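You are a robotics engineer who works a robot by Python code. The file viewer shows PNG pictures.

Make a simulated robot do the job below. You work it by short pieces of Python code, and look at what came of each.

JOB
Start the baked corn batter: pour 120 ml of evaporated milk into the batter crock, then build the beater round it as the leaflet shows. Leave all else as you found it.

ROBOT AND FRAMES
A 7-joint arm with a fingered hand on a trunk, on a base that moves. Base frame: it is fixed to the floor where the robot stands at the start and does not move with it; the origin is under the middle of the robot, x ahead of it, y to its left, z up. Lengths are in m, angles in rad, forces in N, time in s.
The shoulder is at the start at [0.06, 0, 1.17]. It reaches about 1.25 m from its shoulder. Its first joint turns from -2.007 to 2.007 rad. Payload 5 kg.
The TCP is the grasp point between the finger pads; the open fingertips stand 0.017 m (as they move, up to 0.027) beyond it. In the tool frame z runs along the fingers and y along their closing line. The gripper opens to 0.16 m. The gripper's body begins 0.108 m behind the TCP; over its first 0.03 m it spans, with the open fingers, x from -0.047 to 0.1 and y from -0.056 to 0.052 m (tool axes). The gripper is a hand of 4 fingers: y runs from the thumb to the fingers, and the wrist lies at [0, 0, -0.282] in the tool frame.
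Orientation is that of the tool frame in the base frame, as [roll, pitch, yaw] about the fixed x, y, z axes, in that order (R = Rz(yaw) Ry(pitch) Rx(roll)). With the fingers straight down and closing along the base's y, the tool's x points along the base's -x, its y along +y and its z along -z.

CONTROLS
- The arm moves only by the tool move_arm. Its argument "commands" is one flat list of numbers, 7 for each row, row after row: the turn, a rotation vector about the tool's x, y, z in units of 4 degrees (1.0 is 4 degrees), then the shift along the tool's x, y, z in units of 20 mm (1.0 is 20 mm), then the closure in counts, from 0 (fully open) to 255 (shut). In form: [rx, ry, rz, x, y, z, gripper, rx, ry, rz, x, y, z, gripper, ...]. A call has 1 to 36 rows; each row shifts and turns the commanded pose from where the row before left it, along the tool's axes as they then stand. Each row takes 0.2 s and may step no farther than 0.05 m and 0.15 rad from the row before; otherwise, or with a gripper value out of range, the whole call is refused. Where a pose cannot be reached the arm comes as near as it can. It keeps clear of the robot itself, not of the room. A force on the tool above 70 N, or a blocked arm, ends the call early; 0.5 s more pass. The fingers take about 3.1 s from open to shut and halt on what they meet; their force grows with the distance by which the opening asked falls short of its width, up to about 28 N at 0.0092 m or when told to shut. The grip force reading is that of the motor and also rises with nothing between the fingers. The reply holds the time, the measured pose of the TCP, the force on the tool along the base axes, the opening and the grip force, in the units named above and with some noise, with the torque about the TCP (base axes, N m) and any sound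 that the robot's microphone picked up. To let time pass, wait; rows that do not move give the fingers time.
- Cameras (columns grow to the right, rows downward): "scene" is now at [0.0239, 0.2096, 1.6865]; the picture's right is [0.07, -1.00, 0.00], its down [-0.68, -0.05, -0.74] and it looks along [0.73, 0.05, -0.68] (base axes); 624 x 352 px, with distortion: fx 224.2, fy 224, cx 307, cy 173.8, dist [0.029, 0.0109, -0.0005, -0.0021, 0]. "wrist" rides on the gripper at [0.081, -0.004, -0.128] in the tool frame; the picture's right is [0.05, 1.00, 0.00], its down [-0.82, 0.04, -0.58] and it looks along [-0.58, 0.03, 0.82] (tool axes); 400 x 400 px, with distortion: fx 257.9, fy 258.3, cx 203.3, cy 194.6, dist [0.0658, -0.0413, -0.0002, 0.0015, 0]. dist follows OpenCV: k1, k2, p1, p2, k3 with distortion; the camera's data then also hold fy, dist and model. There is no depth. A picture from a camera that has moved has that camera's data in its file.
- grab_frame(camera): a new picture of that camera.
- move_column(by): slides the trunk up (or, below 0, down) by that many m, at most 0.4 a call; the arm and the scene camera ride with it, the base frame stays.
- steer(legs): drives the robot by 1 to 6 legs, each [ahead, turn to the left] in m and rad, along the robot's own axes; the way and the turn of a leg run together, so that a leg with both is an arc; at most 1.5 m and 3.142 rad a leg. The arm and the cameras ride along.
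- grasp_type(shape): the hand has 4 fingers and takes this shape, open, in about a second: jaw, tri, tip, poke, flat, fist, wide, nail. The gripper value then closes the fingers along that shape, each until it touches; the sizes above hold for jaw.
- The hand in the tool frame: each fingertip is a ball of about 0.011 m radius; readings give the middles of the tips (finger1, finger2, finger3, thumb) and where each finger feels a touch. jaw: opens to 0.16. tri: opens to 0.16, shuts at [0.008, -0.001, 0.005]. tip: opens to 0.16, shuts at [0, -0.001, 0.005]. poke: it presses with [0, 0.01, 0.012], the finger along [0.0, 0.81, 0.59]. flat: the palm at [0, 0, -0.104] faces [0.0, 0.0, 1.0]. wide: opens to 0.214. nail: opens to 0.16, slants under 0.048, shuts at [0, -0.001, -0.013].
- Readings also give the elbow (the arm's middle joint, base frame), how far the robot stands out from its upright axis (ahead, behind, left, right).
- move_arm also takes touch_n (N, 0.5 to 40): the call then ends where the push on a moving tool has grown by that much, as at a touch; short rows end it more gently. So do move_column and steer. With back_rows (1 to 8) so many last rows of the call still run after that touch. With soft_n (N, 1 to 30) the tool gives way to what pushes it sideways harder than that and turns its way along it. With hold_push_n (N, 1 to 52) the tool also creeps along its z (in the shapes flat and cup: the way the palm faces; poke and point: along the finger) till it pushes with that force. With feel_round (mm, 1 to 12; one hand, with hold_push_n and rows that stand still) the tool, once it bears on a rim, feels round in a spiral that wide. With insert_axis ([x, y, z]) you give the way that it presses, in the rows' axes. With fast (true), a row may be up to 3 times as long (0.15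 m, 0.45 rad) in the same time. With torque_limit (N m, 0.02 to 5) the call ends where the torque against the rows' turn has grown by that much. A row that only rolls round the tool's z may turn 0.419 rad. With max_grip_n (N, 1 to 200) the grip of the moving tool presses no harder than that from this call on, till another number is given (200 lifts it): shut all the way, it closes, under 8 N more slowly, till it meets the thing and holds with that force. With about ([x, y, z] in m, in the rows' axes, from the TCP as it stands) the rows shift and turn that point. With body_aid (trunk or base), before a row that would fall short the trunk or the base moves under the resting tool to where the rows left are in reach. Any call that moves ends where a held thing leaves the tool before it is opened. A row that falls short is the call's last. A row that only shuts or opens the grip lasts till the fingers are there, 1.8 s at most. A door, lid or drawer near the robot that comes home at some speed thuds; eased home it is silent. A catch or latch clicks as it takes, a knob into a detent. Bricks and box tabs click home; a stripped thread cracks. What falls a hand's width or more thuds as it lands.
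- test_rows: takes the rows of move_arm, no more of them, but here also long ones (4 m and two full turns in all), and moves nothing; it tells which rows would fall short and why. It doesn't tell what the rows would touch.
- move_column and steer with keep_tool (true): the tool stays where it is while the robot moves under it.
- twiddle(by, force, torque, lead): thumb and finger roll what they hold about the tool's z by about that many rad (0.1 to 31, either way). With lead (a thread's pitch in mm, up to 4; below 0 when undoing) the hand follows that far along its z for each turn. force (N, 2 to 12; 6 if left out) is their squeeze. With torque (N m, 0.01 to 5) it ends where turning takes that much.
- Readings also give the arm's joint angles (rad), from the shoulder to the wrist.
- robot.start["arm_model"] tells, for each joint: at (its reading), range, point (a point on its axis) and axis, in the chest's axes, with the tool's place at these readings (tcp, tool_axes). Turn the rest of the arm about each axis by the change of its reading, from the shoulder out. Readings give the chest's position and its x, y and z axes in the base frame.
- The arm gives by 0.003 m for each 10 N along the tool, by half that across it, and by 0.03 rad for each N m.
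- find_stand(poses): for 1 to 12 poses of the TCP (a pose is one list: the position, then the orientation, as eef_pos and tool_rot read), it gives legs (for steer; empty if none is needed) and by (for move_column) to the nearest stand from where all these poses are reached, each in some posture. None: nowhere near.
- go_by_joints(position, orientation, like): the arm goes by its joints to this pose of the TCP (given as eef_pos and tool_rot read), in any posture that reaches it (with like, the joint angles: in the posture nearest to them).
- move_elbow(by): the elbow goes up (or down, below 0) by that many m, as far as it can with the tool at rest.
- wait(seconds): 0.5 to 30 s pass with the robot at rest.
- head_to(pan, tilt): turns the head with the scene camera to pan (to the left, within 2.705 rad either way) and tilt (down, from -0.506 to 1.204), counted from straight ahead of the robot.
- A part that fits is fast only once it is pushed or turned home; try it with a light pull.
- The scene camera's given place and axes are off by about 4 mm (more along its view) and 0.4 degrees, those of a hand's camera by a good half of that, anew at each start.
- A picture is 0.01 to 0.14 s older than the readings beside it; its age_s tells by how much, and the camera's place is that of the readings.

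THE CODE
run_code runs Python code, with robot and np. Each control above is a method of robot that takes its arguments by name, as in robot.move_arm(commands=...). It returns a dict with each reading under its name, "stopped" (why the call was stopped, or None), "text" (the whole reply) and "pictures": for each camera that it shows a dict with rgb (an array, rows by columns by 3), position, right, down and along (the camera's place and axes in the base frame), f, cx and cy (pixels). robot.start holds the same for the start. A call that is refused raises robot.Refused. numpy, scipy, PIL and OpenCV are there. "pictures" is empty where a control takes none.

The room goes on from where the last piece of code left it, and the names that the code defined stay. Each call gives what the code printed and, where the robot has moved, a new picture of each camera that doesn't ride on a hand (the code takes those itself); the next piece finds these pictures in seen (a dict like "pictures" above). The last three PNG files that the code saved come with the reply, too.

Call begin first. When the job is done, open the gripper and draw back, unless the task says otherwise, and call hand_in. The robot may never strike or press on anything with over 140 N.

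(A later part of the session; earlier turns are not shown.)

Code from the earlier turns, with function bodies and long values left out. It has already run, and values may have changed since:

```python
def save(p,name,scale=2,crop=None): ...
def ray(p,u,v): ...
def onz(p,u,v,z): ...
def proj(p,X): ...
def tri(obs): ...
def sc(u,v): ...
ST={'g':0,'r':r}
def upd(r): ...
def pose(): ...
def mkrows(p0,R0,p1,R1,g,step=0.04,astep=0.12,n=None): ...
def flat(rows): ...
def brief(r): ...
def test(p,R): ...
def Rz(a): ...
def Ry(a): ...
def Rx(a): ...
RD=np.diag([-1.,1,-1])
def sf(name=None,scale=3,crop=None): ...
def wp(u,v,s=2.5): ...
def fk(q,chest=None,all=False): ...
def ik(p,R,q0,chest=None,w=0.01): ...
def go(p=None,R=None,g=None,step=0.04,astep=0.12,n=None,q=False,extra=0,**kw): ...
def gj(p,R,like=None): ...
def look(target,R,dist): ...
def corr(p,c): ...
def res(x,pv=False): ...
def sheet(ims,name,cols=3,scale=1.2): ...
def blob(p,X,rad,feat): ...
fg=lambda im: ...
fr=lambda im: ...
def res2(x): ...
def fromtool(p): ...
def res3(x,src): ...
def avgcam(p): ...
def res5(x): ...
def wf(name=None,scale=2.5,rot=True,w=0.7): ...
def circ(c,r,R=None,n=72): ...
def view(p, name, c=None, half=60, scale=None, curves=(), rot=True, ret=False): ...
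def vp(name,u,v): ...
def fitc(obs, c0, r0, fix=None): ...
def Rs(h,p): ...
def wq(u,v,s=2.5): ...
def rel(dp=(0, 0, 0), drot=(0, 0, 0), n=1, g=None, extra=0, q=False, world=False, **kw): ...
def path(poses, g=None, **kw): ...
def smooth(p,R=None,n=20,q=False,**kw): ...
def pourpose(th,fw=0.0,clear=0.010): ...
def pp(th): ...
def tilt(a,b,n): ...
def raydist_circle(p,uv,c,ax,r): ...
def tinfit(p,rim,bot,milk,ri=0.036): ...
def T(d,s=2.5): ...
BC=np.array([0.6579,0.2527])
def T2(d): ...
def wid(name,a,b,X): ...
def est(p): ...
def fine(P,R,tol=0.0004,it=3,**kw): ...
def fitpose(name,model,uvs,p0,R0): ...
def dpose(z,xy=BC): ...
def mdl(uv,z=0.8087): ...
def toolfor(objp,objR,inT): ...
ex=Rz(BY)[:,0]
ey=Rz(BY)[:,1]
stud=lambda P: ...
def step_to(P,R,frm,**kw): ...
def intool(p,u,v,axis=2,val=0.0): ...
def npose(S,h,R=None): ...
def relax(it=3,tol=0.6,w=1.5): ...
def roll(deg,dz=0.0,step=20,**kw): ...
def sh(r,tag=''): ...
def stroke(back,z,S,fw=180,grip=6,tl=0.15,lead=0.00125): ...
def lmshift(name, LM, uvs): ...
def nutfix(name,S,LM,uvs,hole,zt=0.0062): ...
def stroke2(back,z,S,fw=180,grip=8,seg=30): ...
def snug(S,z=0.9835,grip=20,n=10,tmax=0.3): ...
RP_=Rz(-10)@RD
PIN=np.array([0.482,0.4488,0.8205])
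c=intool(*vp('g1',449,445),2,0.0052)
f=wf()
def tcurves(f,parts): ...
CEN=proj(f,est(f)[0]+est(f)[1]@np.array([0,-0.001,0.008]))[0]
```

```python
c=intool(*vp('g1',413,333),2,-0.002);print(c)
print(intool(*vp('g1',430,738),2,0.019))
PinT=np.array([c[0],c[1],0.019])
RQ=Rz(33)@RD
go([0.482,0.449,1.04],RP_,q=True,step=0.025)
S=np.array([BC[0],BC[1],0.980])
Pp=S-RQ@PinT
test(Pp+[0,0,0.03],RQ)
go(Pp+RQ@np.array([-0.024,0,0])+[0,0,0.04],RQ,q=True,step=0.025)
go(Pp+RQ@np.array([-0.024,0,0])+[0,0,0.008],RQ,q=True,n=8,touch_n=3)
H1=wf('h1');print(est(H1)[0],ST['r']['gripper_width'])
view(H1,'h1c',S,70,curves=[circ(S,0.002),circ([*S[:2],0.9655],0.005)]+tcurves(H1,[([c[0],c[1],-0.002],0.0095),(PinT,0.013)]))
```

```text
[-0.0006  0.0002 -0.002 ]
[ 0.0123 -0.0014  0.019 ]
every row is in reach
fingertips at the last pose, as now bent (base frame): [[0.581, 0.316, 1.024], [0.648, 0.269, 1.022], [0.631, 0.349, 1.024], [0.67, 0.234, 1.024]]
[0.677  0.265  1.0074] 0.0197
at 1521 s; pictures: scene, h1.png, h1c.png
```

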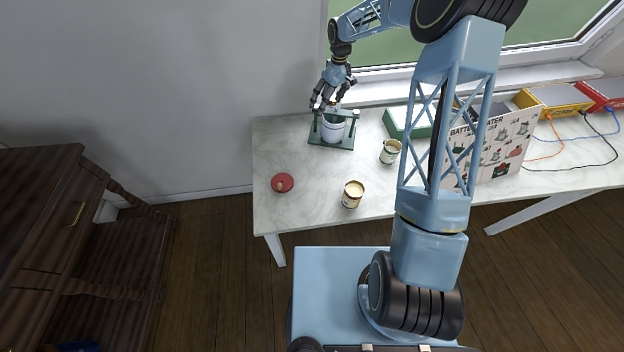

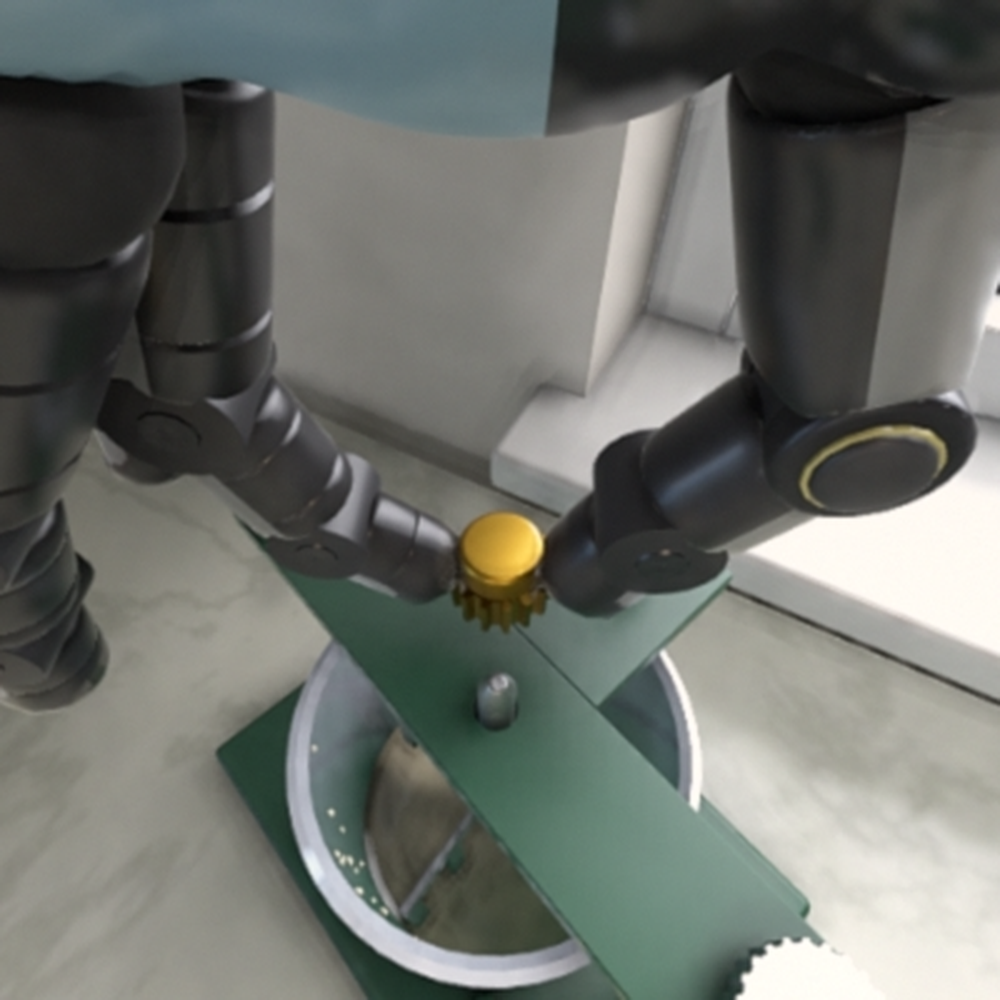

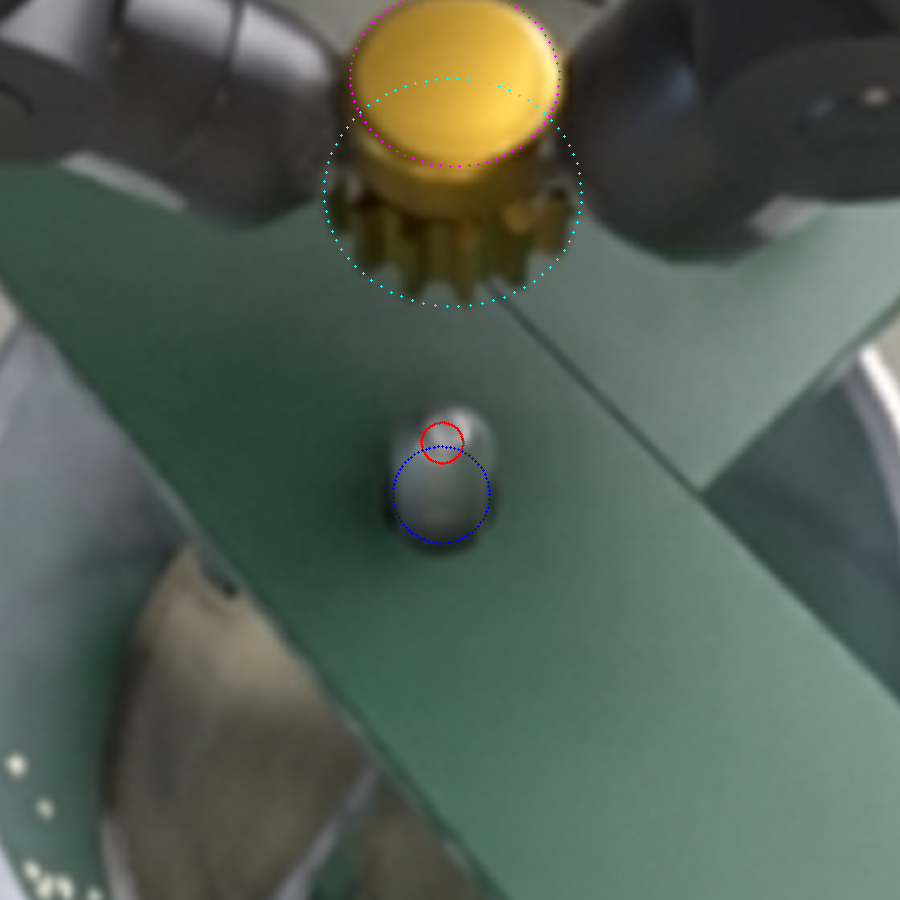

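```python
hole=onz(*vp('h1c',441,500),0.9655);tip=onz(*vp('h1c',448,436),0.980);print(hole,tip)
Tc=onz(*vp('h1c',702,491),0.9655);print(Tc, (Tc-hole)[:2]@ex[:2],(Tc-hole)[:2]@ey[:2])
S=np.r_[(hole[:2]+tip[:2])/2,0.980]
step_to(S-RQ@PinT+[0,0,0.005],RQ,H1)
H2=wf('h2');print(est(H2)[0],S-RQ@PinT)
view(H2,'h2c',S,70,curves=[circ(S,0.002),Tc[None],circ([*S[:2],0.9655],0.005)]+tcurves(H2,[(PinT,0.013)]))
```

```text
[0.6574 0.2523 0.9655] [0.6588 0.2526 0.98  ]
[0.6741 0.231  0.9655] 0.02083128868434819 -0.017356632569392023
step [-19.2916 -13.1237  -3.3957] [ 0.0921  0.1373 -0.1944]
[0.6569 0.2501 1.004 ] [0.6577 0.2519 0.999 ]
at 1523 s; pictures: scene, h2.png, h2c.png
```

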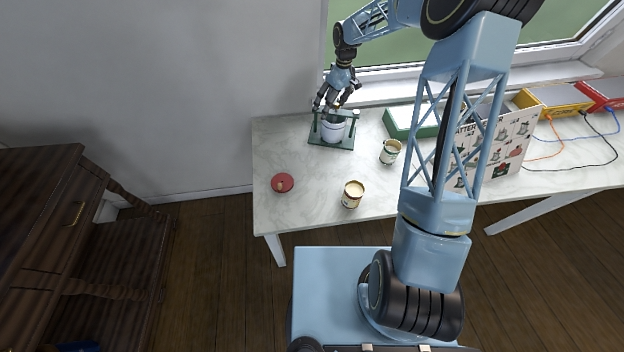

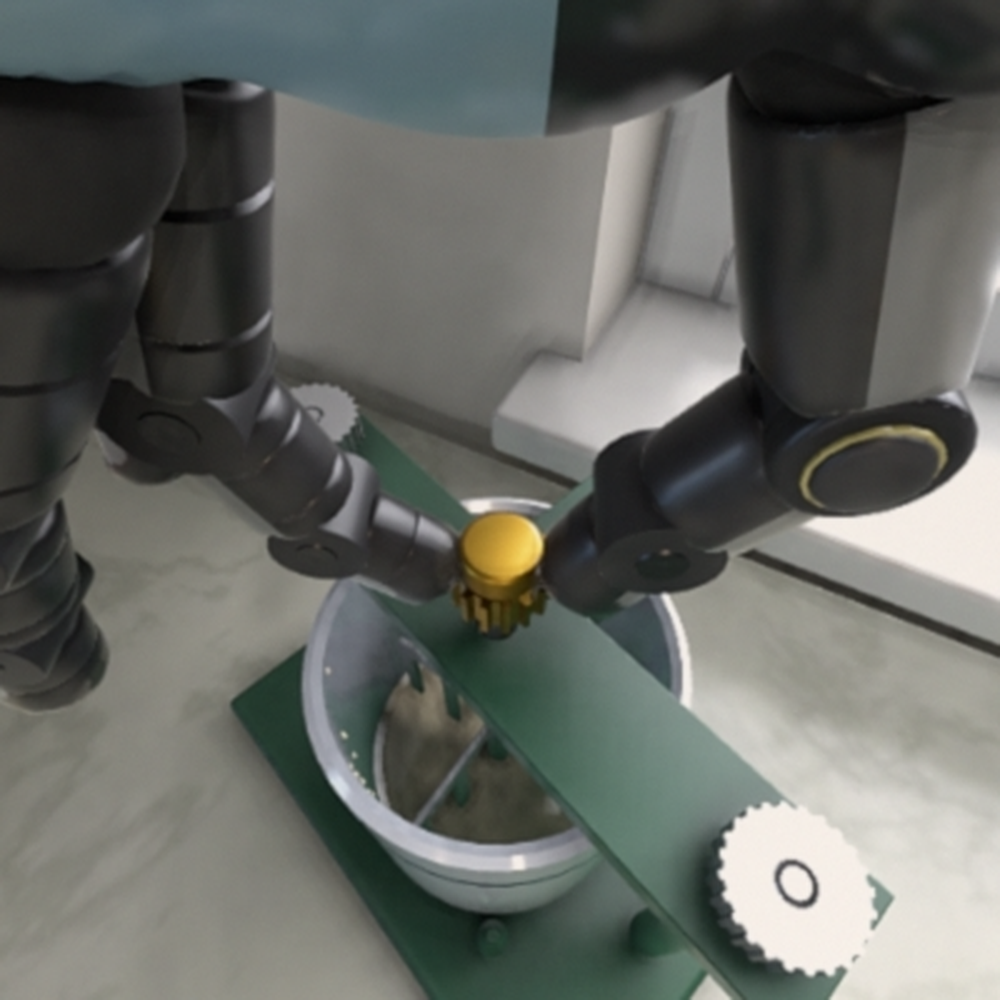

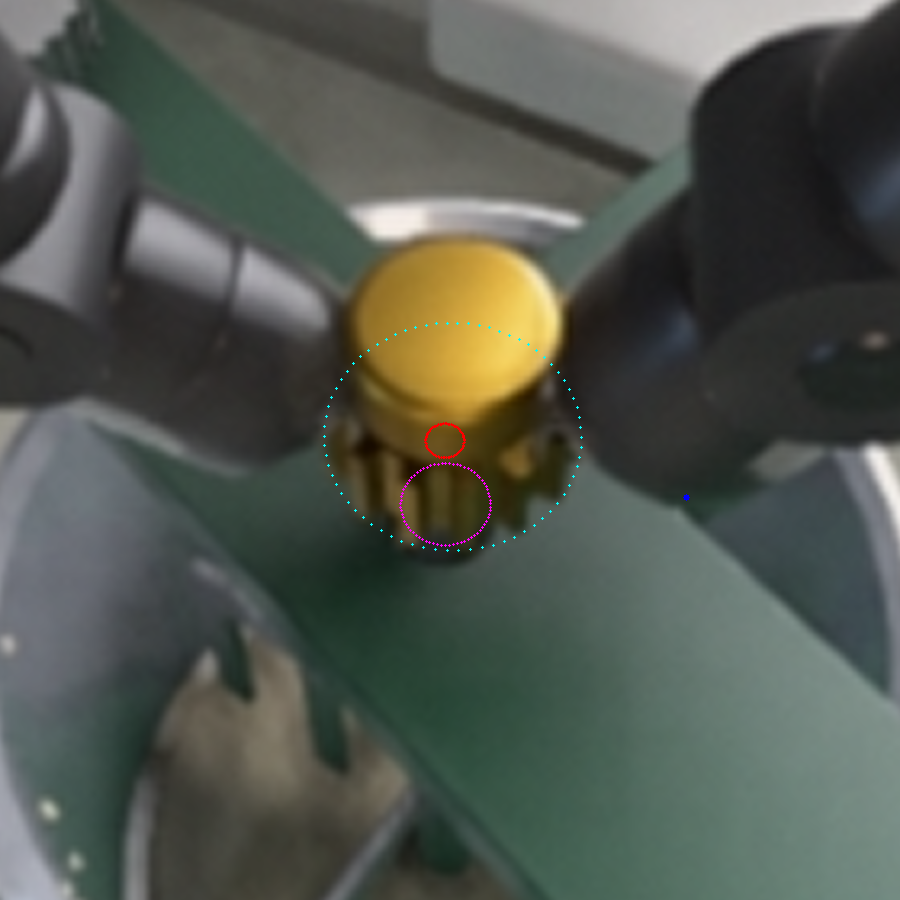

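```python
rel([0,0.0012,0],q=True,n=2)
r0=upd(robot.wait(seconds=1));print(r0['mean force'],r0['eef_pos'])
r=rel([0,0,0.022],n=22,touch_n=2.0)
f=wf(w=1);print(est(f)[0],ST['r']['mean force'],ST['r']['gripper_width'])
view(f,'h3c',S,60,curves=tcurves(f,[([c[0],c[1],-0.002],0.0095),(PinT,0.013)]))
```

```text
[-0.05, -0.13, -0.57] [0.6577, 0.2524, 1.003]
time=1529.7 | eef_pos=[0.6572, 0.253, 0.9836] | tool_rot=[3.131, 0.001, -2.574] | wrist_force=[0.5, 0.1, 1.4] | moment=[-0.01, -0.01, -0.01] | gripper_width=0.0182 | gripper_force=9.0 | joint angles=[0.19, 0.747, 0.421, 1.534, -0.342, 0.937, -1.817] | STOP: stopped in row 22: the force on the tool changed by as much as was asked; the commanded pose now lies on the row's line, as far along as the tool got
    ['touch: [-, [0.0011, 0.0104, 0.0054], -, [-0.001, -0.013, 0.006]]', "joints allow a turn about the tool's z of: [5.76, -1.571]", "stopped in row 22: the force on the tool changed by as much as was asked; the commanded pose now lies on the row's line, as far along as the tool got"]
[0.656  0.2523 0.9839] [0.15, -0.29, 0.89] 0.0182
at 1531 s; pictures: scene, h3c.png
```

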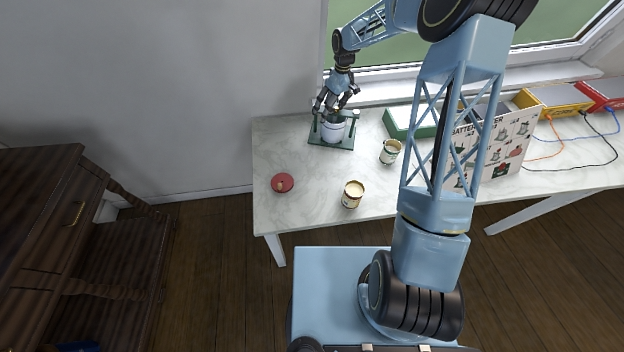

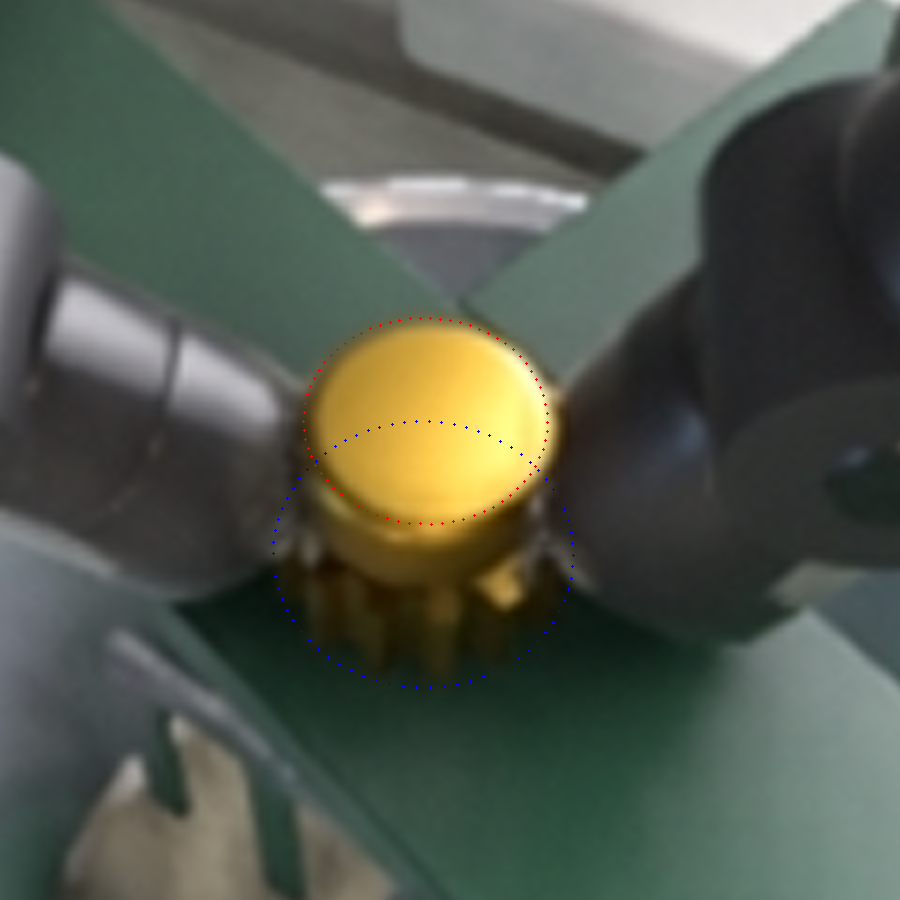

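```python
r=rel([0,0,0.004],n=8,touch_n=7.0)
f=wf(w=1);print(est(f)[0],ST['r']['mean force'],ST['r']['gripper_width'],ST['r']['touch'])
view(f,'h3c',S,60,curves=tcurves(f,[([c[0],c[1],-0.002],0.0095),(PinT,0.013)]))
```

```text
time=1532.5 | eef_pos=[0.6573, 0.2528, 0.9832] | tool_rot=[3.139, 0.003, -2.573] | wrist_force=[0.2, -0.6, 7.7] | moment=[-0.14, -0.11, 0.03] | gripper_width=0.0185 | gripper_force=8.7 | joint angles=[0.188, 0.747, 0.417, 1.538, -0.346, 0.932, -1.813] | STOP: None
    ['touch: [-, [0.0014, 0.0118, 0.006], -, [-0.0011, -0.017, 0.0108]]', "joints allow a turn about the tool's z of: [5.76, -1.571]"]
[0.6569 0.2519 0.9834] [1.3, -0.46, 6.49] 0.0185 [None, [0.0011, 0.0108, 0.0059], None, [-0.0019, -0.0177, 0.0098]]
at 1534 s; pictures: scene, h3c.png
```

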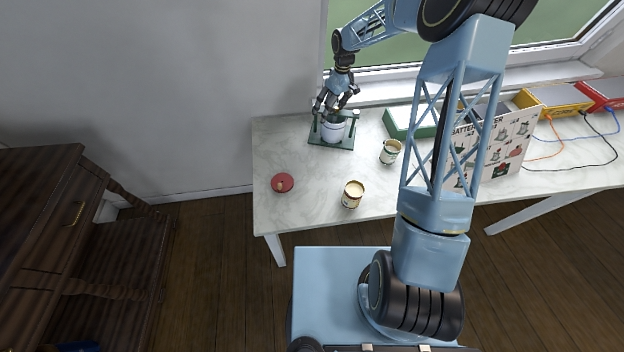

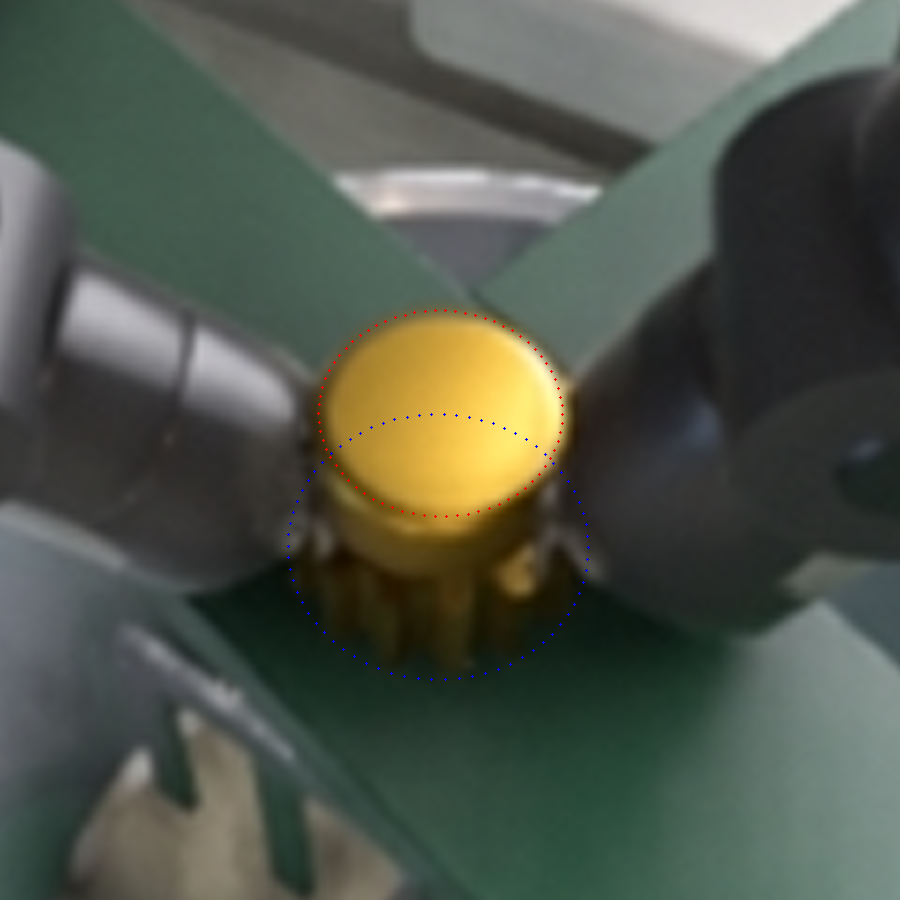

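```python
rel([0,0,-0.0025],q=True,n=2)
r=upd(robot.wait(seconds=1));print(r['mean force'])
rel(g=200,extra=3,q=True)
rel([0,0,-0.035],n=7,q=True)
f=wf('h4');print(est(f)[0],ST['r']['mean force'],ST['r']['gripper_width'],ST['r']['touch'])
view(f,'h4c',S,50,curves=[circ([*S[:2],0.9865],0.0095),circ([*S[:2],0.9655],0.013)])
```

```text
[0.04, -0.13, 2.78]
Traceback (most recent call last):
  File "code130", line 5, in <module>
    f=wf('h4');print(est(f)[0],ST['r']['mean force'],ST['r']['gripper_width'],ST['r']['touch'])
                                                                              ~~~~~~~^^^^^^^^^
KeyError: 'touch'
at 1540 s; pictures: scene, h4.png
```

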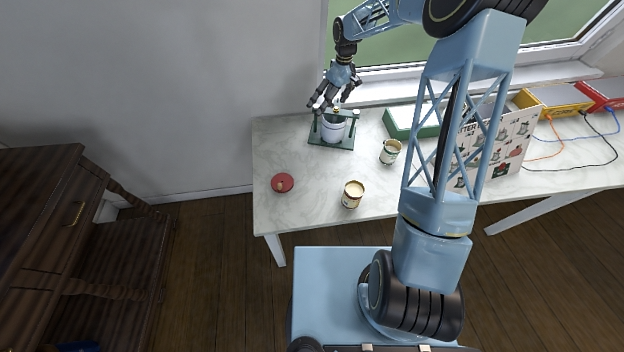

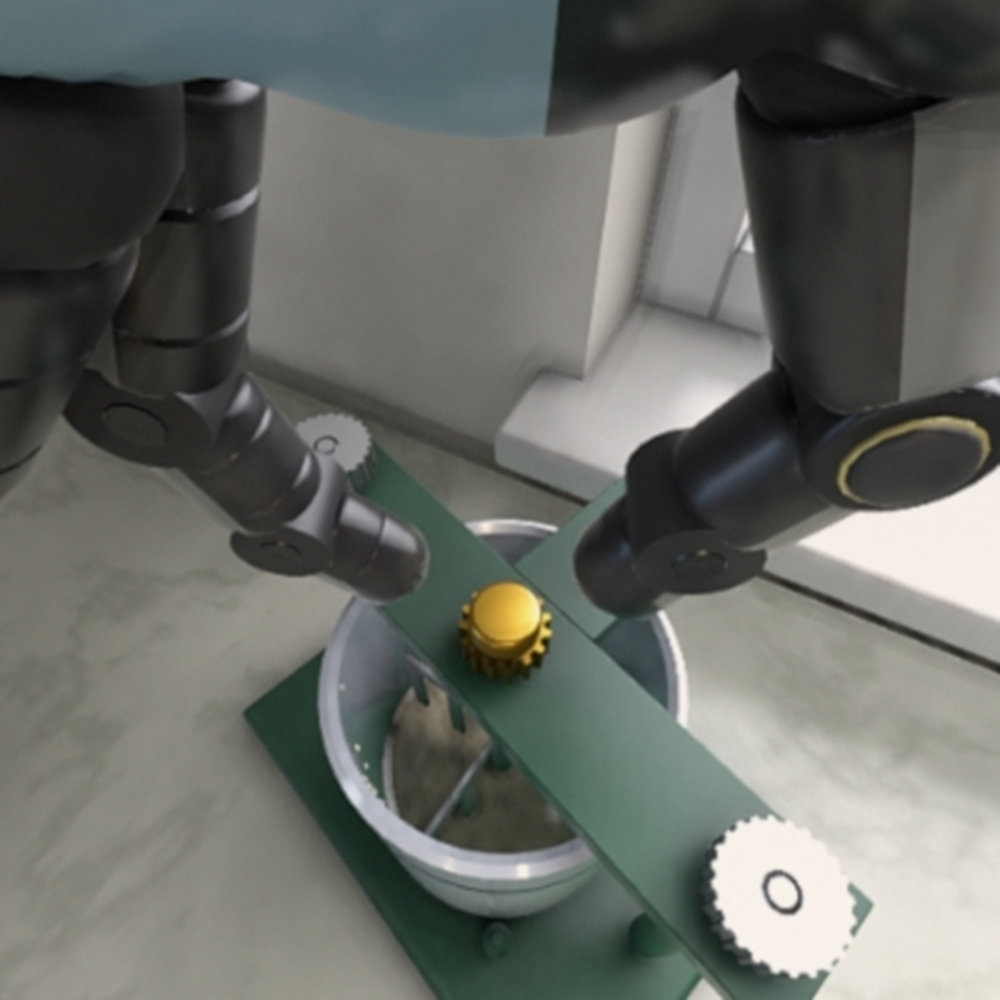

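```python
H4=f
view(H4,'h4c',S,40,curves=[circ([*S[:2],0.9865],0.0095),circ([*S[:2],0.9655],0.013)])
rel(g=255,extra=3,q=True,max_grip_n=10);print(ST['r']['fingertips'])
rel([0,0.001,0],q=True)
r=rel([0,0,0.022],n=11,touch_n=2.0)
for i in range(7):
    r=rel([0,0,0.0012],n=2,q=True,extra=2);sh(r,i)
    if r['mean force'][2]>19: break
print(r.get('touch'))
f=wf();view(f,'h5c',S,60)
```

```text
[[0.0301, 0.1091, -0.002], [0.0006, 0.0068, 0.0061], [-0.0297, 0.111, -0.004], [0.0008, -0.0115, 0.0043]]
time=1545.5 | eef_pos=[0.6549, 0.253, 1.0037] | tool_rot=[3.131, 0.001, -2.569] | wrist_force=[0.3, -0.1, 2.2] | moment=[0.01, -0.01, -0.02] | gripper_width=0.0 | gripper_force=10.1 | joint angles=[0.195, 0.728, 0.429, 1.525, -0.332, 0.969, -1.822] | STOP: stopped in row 9: the force on the tool changed by as much as was asked; the commanded pose now lies on the row's line, as far along as the tool got
    ["joints allow a turn about the tool's z of: [5.76, -1.571]", 'heard: snap', "stopped in row 9: the force on the tool changed by as much as was asked; the commanded pose now lies on the row's line, as far along as the tool got"]
0 [0.6548, 0.2531, 1.0035] 32.8 [-1.1, -0.09, 4.99] [-0.02, 0.04, -0.02] 0.0 []
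1 [0.6547, 0.2533, 1.0033] 32.6 [-1.09, 0.25, 6.98] [0.02, 0.0, -0.03] 0.0 []
2 [0.6546, 0.2532, 1.0032] 32.7 [-1.32, 1.35, 9.24] [0.07, 0.02, 0.01] 0.0 []
3 [0.6561, 0.2563, 1.0038] 32.7 [-1.58, 0.52, 10.8] [0.05, 0.04, 0.01] 0.0 []
4 [0.656, 0.2563, 1.0036] 32.7 [-1.05, 1.52, 13.09] [0.06, 0.03, -0.03] 0.0 []
5 [0.656, 0.2563, 1.0034] 32.7 [-1.05, 1.55, 15.06] [0.08, 0.08, 0.0] 0.0 []
6 [0.6562, 0.2563, 1.0033] 32.7 [-1.89, 1.52, 17.35] [0.05, 0.1, -0.01] 0.0 []
None
at 1552 s; pictures: scene, h4c.png, h5c.png
```

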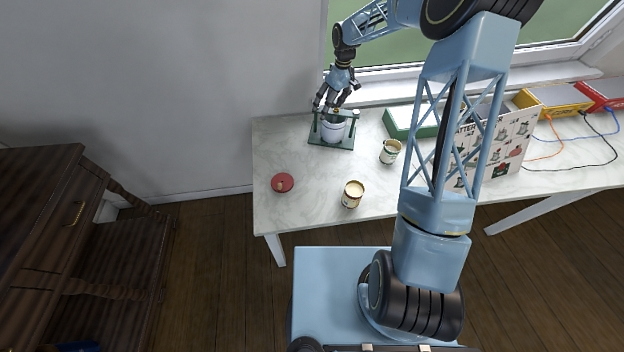

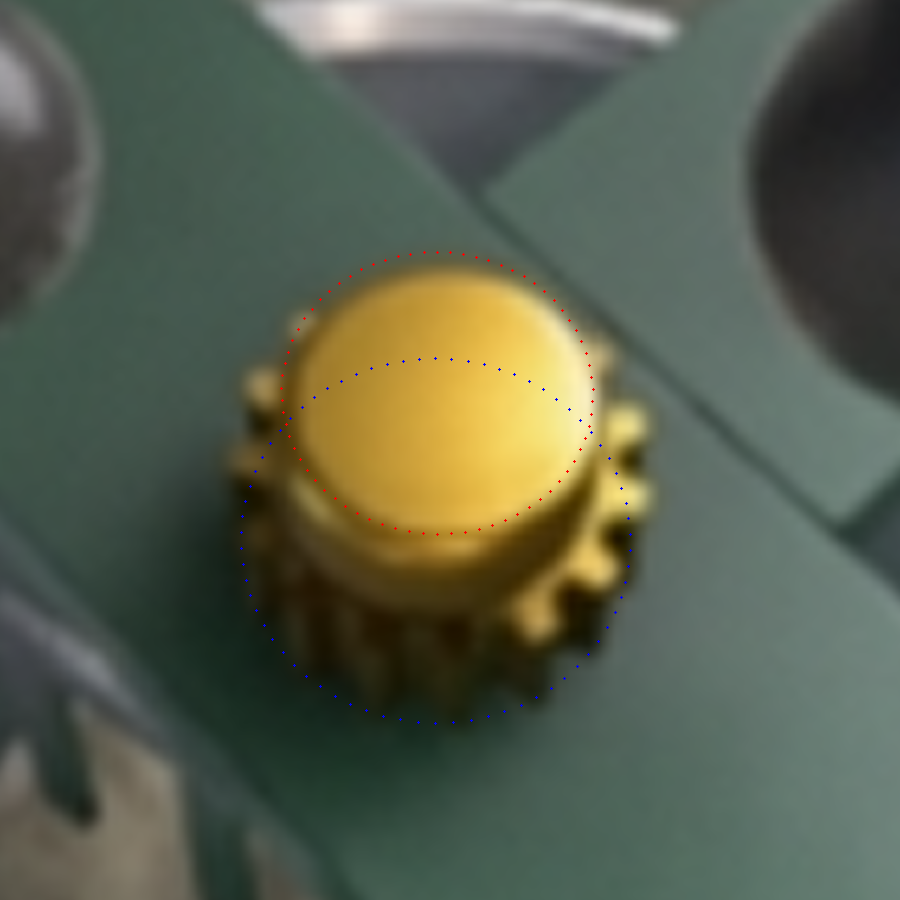

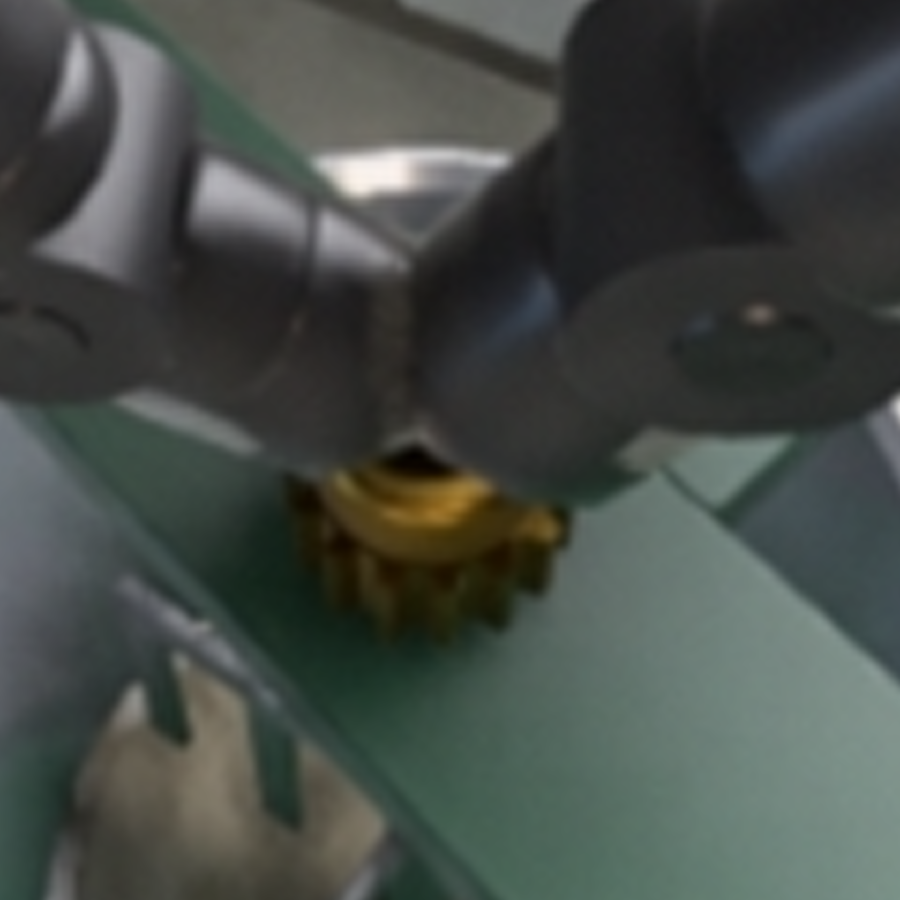

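```python
r=rel([0,0,-0.018],n=6,q=True);sh(r)
rel(g=200,extra=3,q=True)
f=wf();print(est(f)[0])
view(f,'h6c',S,50,curves=[circ([*S[:2],0.9865],0.0095),circ([*S[:2],0.9655],0.013)])
H6=f
```

```text
[0.656, 0.2539, 1.0133] 32.7 [0.3, 0.6, -0.3] [0.03, -0.02, 0.02] 0.0 []
[0.6561 0.2536 1.0127]
at 1556 s; pictures: scene, h6c.png
```

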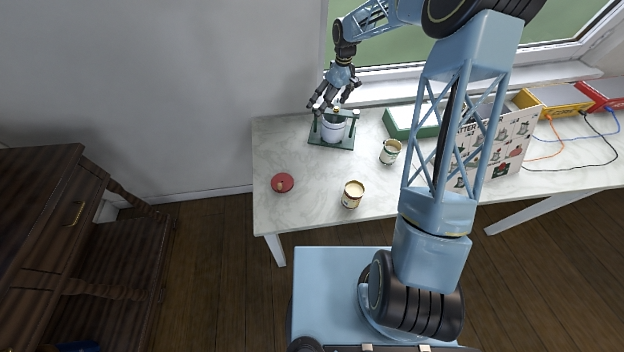

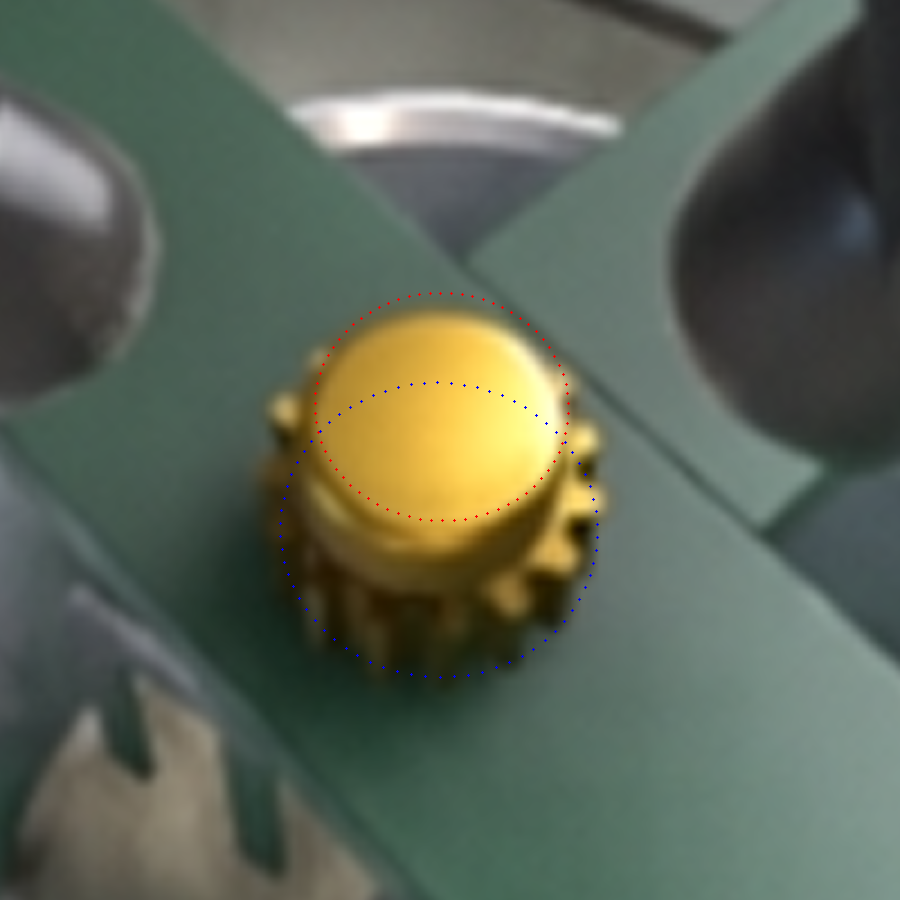

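```python
ctr=onz(*vp('h6c',438,420),0.986);print(ctr)
step_to(np.r_[ctr[:2],0.9875]-RQ@np.array([0,-0.001,0]),RQ,H6,touch_n=3)
r=rel(g=255,extra=6,max_grip_n=6,q=True);sh(r);print(r.get('touch'))
relax()
fa=wf()
r=roll(20,step=5);sh(r)
r=upd(robot.wait(seconds=1));sh(r)
fb=wf()
DC=np.array([BC[0]-0.02,BC[1],0.86])
sheet([view(fa,'a',[200,110],90,ret=True),view(fb,'b',[200,110],90,ret=True)],'turn',2,0.7)
```

```text
[0.657 0.252 0.986]
step [  0.3295  -0.7788 -25.1522] [-0.3602 -0.358   0.411 ]
 [0.6558, 0.2523, 0.9885] 33.1 [0.07, -0.06, -0.04] [0.02, 0.04, 0.0] 0.0201 []
[None, [0.001, 0.011, 0.006], None, [-0.0013, -0.0126, 0.0061]]
  F [-0.02  0.04  0.13] [0.6558, 0.2523, 0.9885]
 [0.6563, 0.2537, 0.9884] 13.6 [-3.0, -0.5, 0.5] [0.15, 0.04, 0.29] 0.0198 []
 [0.6564, 0.2536, 0.9884] 13.7 [-2.77, 0.87, 1.41] [0.17, 0.01, 0.29] 0.0198 []
at 1566 s; pictures: scene, turn.png
```

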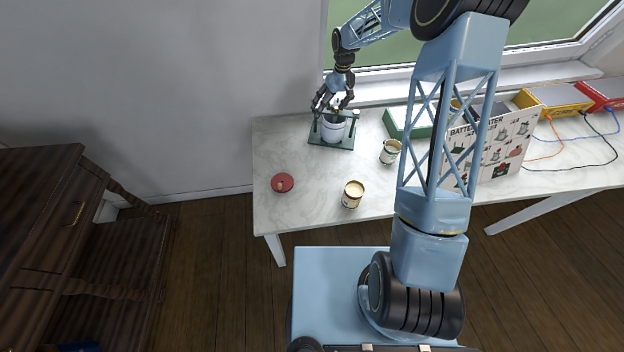

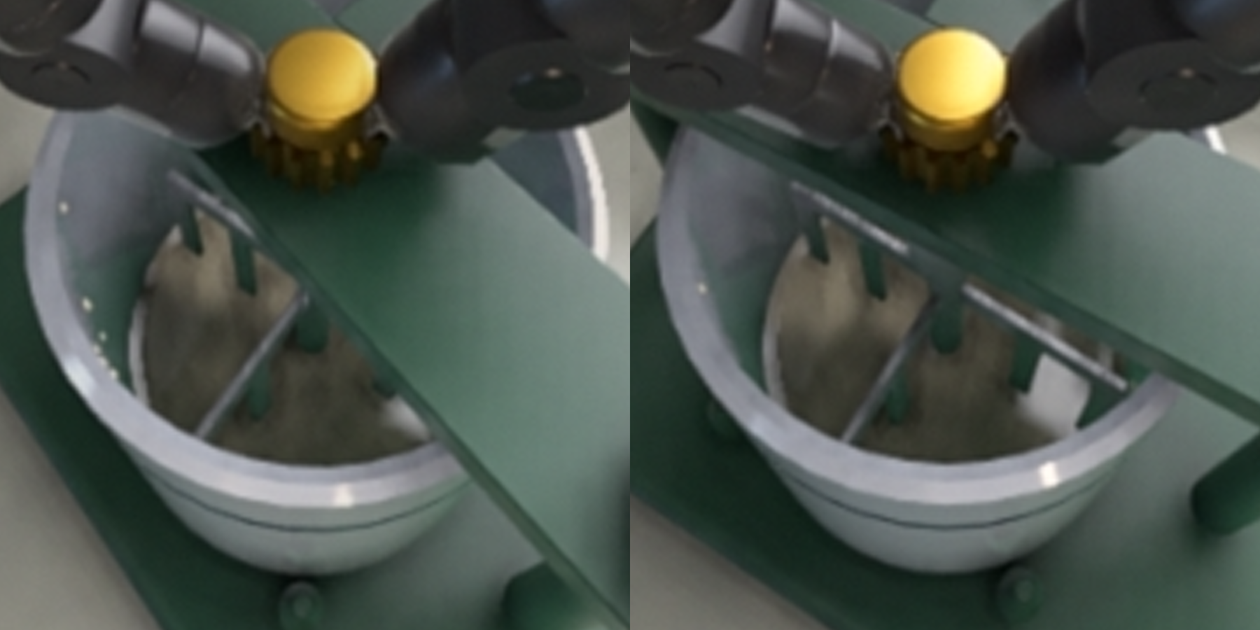

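```python
print(ST['r'].get('touch'))
r=roll(-20,step=5);sh(r)
r=upd(robot.wait(seconds=1));sh(r)
for i in range(3):
    r=rel([0,0,-0.001],n=1,q=True,extra=3);sh(r,i)
    if r['mean force'][2]<-2.2: break
fc=wf()
view(fc,'pull',[200,150],70)
```

```text
[None, [0.0004, 0.0112, 0.0067], [-0.0341, 0.0927, 0.0099], [-0.0004, -0.0126, 0.0062]]
 [0.657, 0.2528, 0.9882] 33.2 [0.5, -0.8, 0.7] [-0.04, -0.01, 0.0] 0.0209 []
 [0.657, 0.2529, 0.9882] 33.2 [0.18, -1.03, 0.62] [-0.02, -0.02, -0.01] 0.0209 []
0 [0.656, 0.2528, 0.9883] 33.2 [-0.02, -0.4, 0.05] [-0.02, -0.05, -0.04] 0.0209 []
1 [0.6574, 0.2529, 0.989] 33.2 [-0.43, 0.05, -0.33] [0.0, -0.02, 0.01] 0.0209 []
2 [0.6563, 0.2538, 0.9899] 33.2 [-0.26, 0.03, -1.44] [0.03, 0.02, 0.01] 0.0208 []
at 1572 s; pictures: scene, pull.png
```

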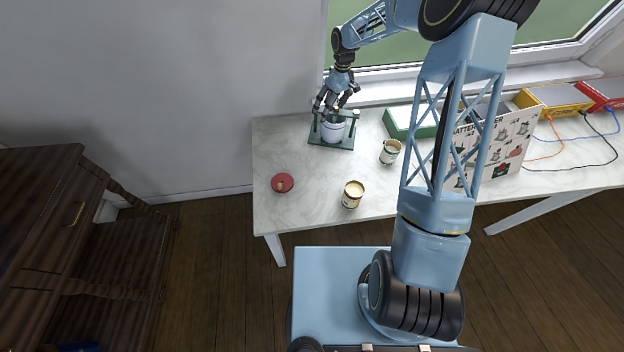

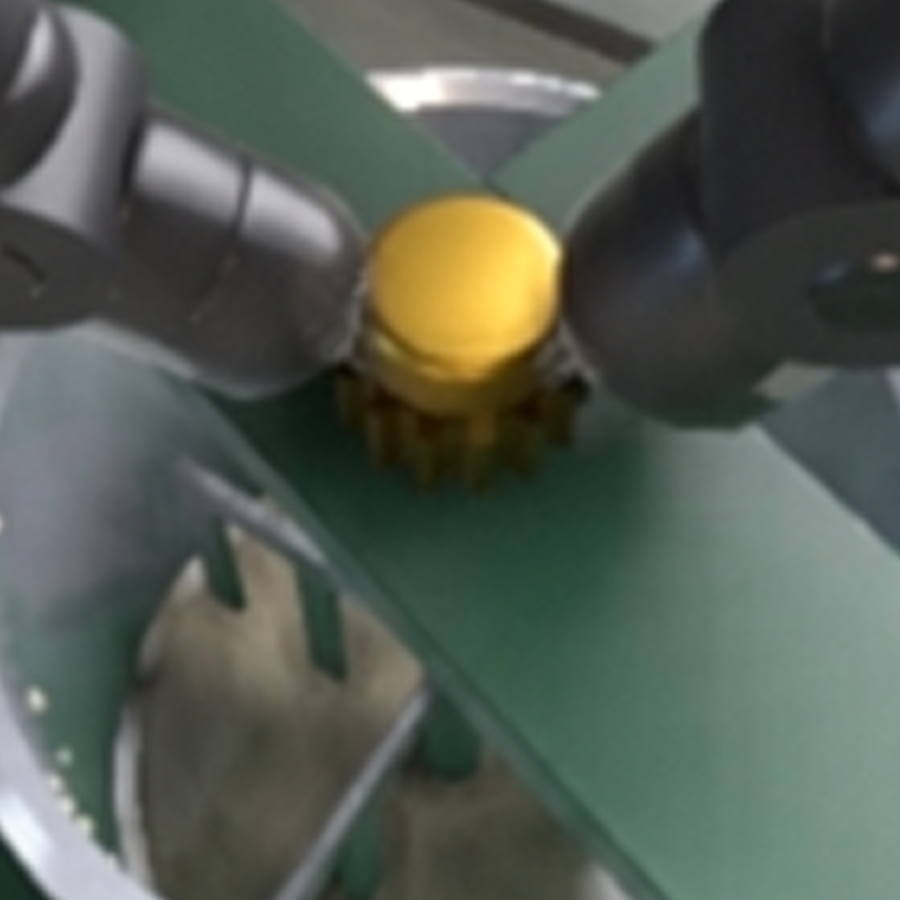

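```python
r=rel([0,0,0.0018],n=2,q=True,extra=2);sh(r)
rel(g=190,extra=3,q=True)
rel([0,0,-0.05],n=8,q=True)
PEG=np.array([0.720,0.2395,0.9895])
go([0.735,0.236,1.03],Rz(-12)@RD,q=True)
K1=wf('k1')
view(K1,'k1c',PEG-[0.015,0,0.012],75,curves=[circ(PEG,0.002),circ([*PEG[:2],0.9655],0.004),circ([*S[:2],0.9655],0.013)])
```

```text
[0.6575, 0.2538, 0.9885] 33.2 [1.44, -0.06, 1.31] [0.03, 0.02, 0.0] 0.0212 []
at 1579 s; pictures: scene, k1.png, k1c.png
```

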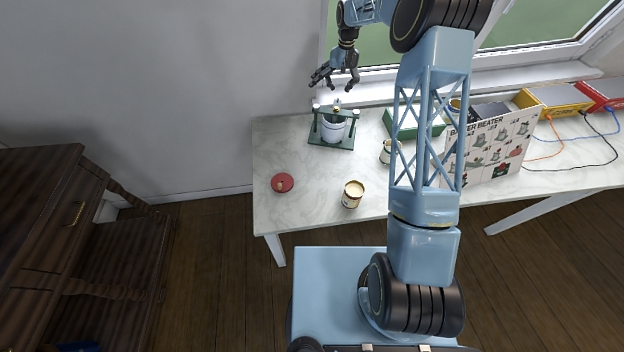

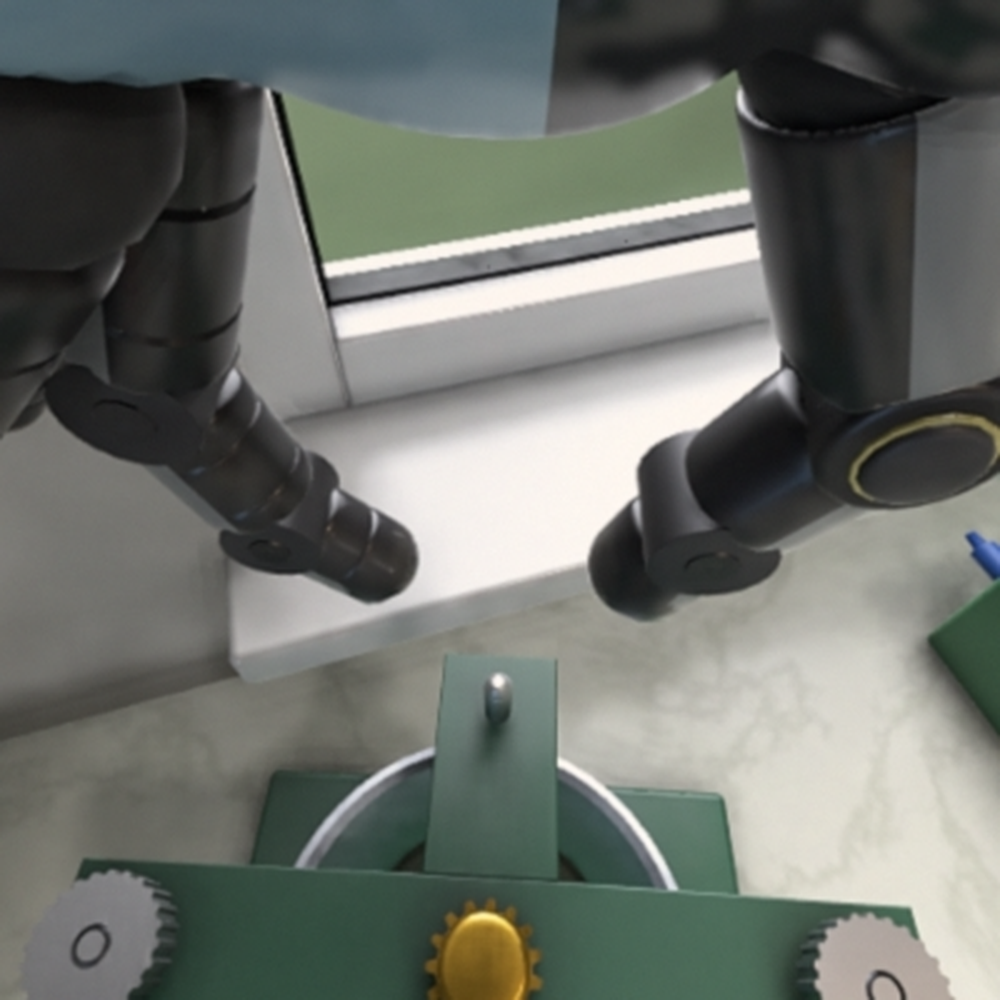

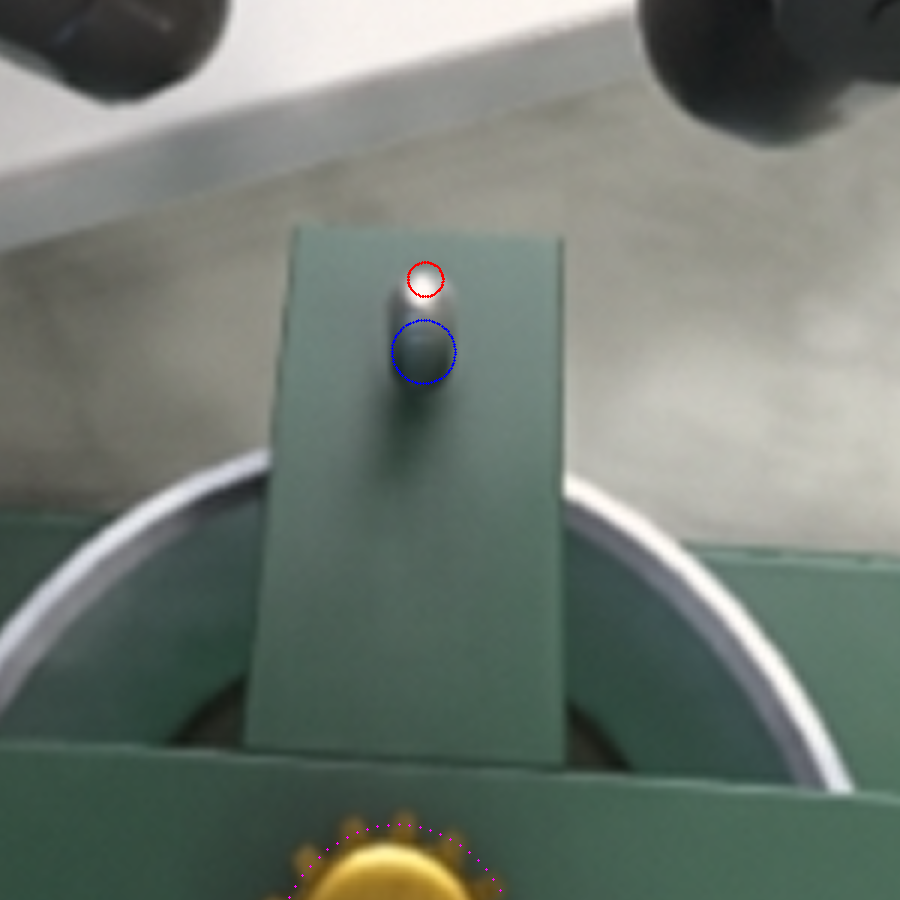

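```python
print(onz(*vp('k1c',422,357),0.9655), onz(*vp('k1c',424,285),0.9885))
go([0.66,0.26,1.07],Rz(-12)@RD,q=True)
go([0.40,0.48,1.05],Rz(-40)@RD,q=True)
r=upd(robot.grasp_type(shape='jaw'));ST['g']=0;brief(r)
go([0.378,0.495,0.93],Rz(-90)@RD,q=True,g=0)
GH=np.array([0.378,0.495,0.8114])
G1=wf()
view(G1,'ga',GH,90,curves=[circ(GH,0.0045),circ(GH,0.0525)])
go([0.378,0.495,0.93],Rz(-150)@RD,q=True)
go([0.378,0.495,0.91],Rz(-209)@RD,q=True)
G2=wf()
view(G2,'gb',GH,90,curves=[circ(GH,0.0045),circ(GH,0.0525)])
brief(ST['r'])
```

```text
[0.7193 0.2398 0.9655] [0.7197 0.2397 0.9885]
time=1583.5 | eef_pos=[0.4001, 0.4806, 1.0517] | tool_rot=[-3.141, -0.007, 2.444] | wrist_force=[0.5, -0.3, -0.7] | moment=[0.01, -0.02, -0.03] | gripper_width=0.1596 | gripper_force=0.0 | joint angles=[-0.332, 0.346, 0.25, 2.007, -0.108, 0.805, -0.241] | STOP: None
time=1592.0 | eef_pos=[0.3772, 0.4942, 0.9094] | tool_rot=[3.139, 0.002, -0.504] | wrist_force=[0.1, 0.1, 0.1] | moment=[-0.02, 0.0, -0.02] | gripper_width=0.1596 | gripper_force=0.0 | joint angles=[-0.988, 0.592, -0.483, 2.103, 0.504, 0.56, 2.203] | STOP: None
    ['mean force: [0.19, -0.16, -0.19]']
at 1592 s; pictures: scene, ga.png, gb.png
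```

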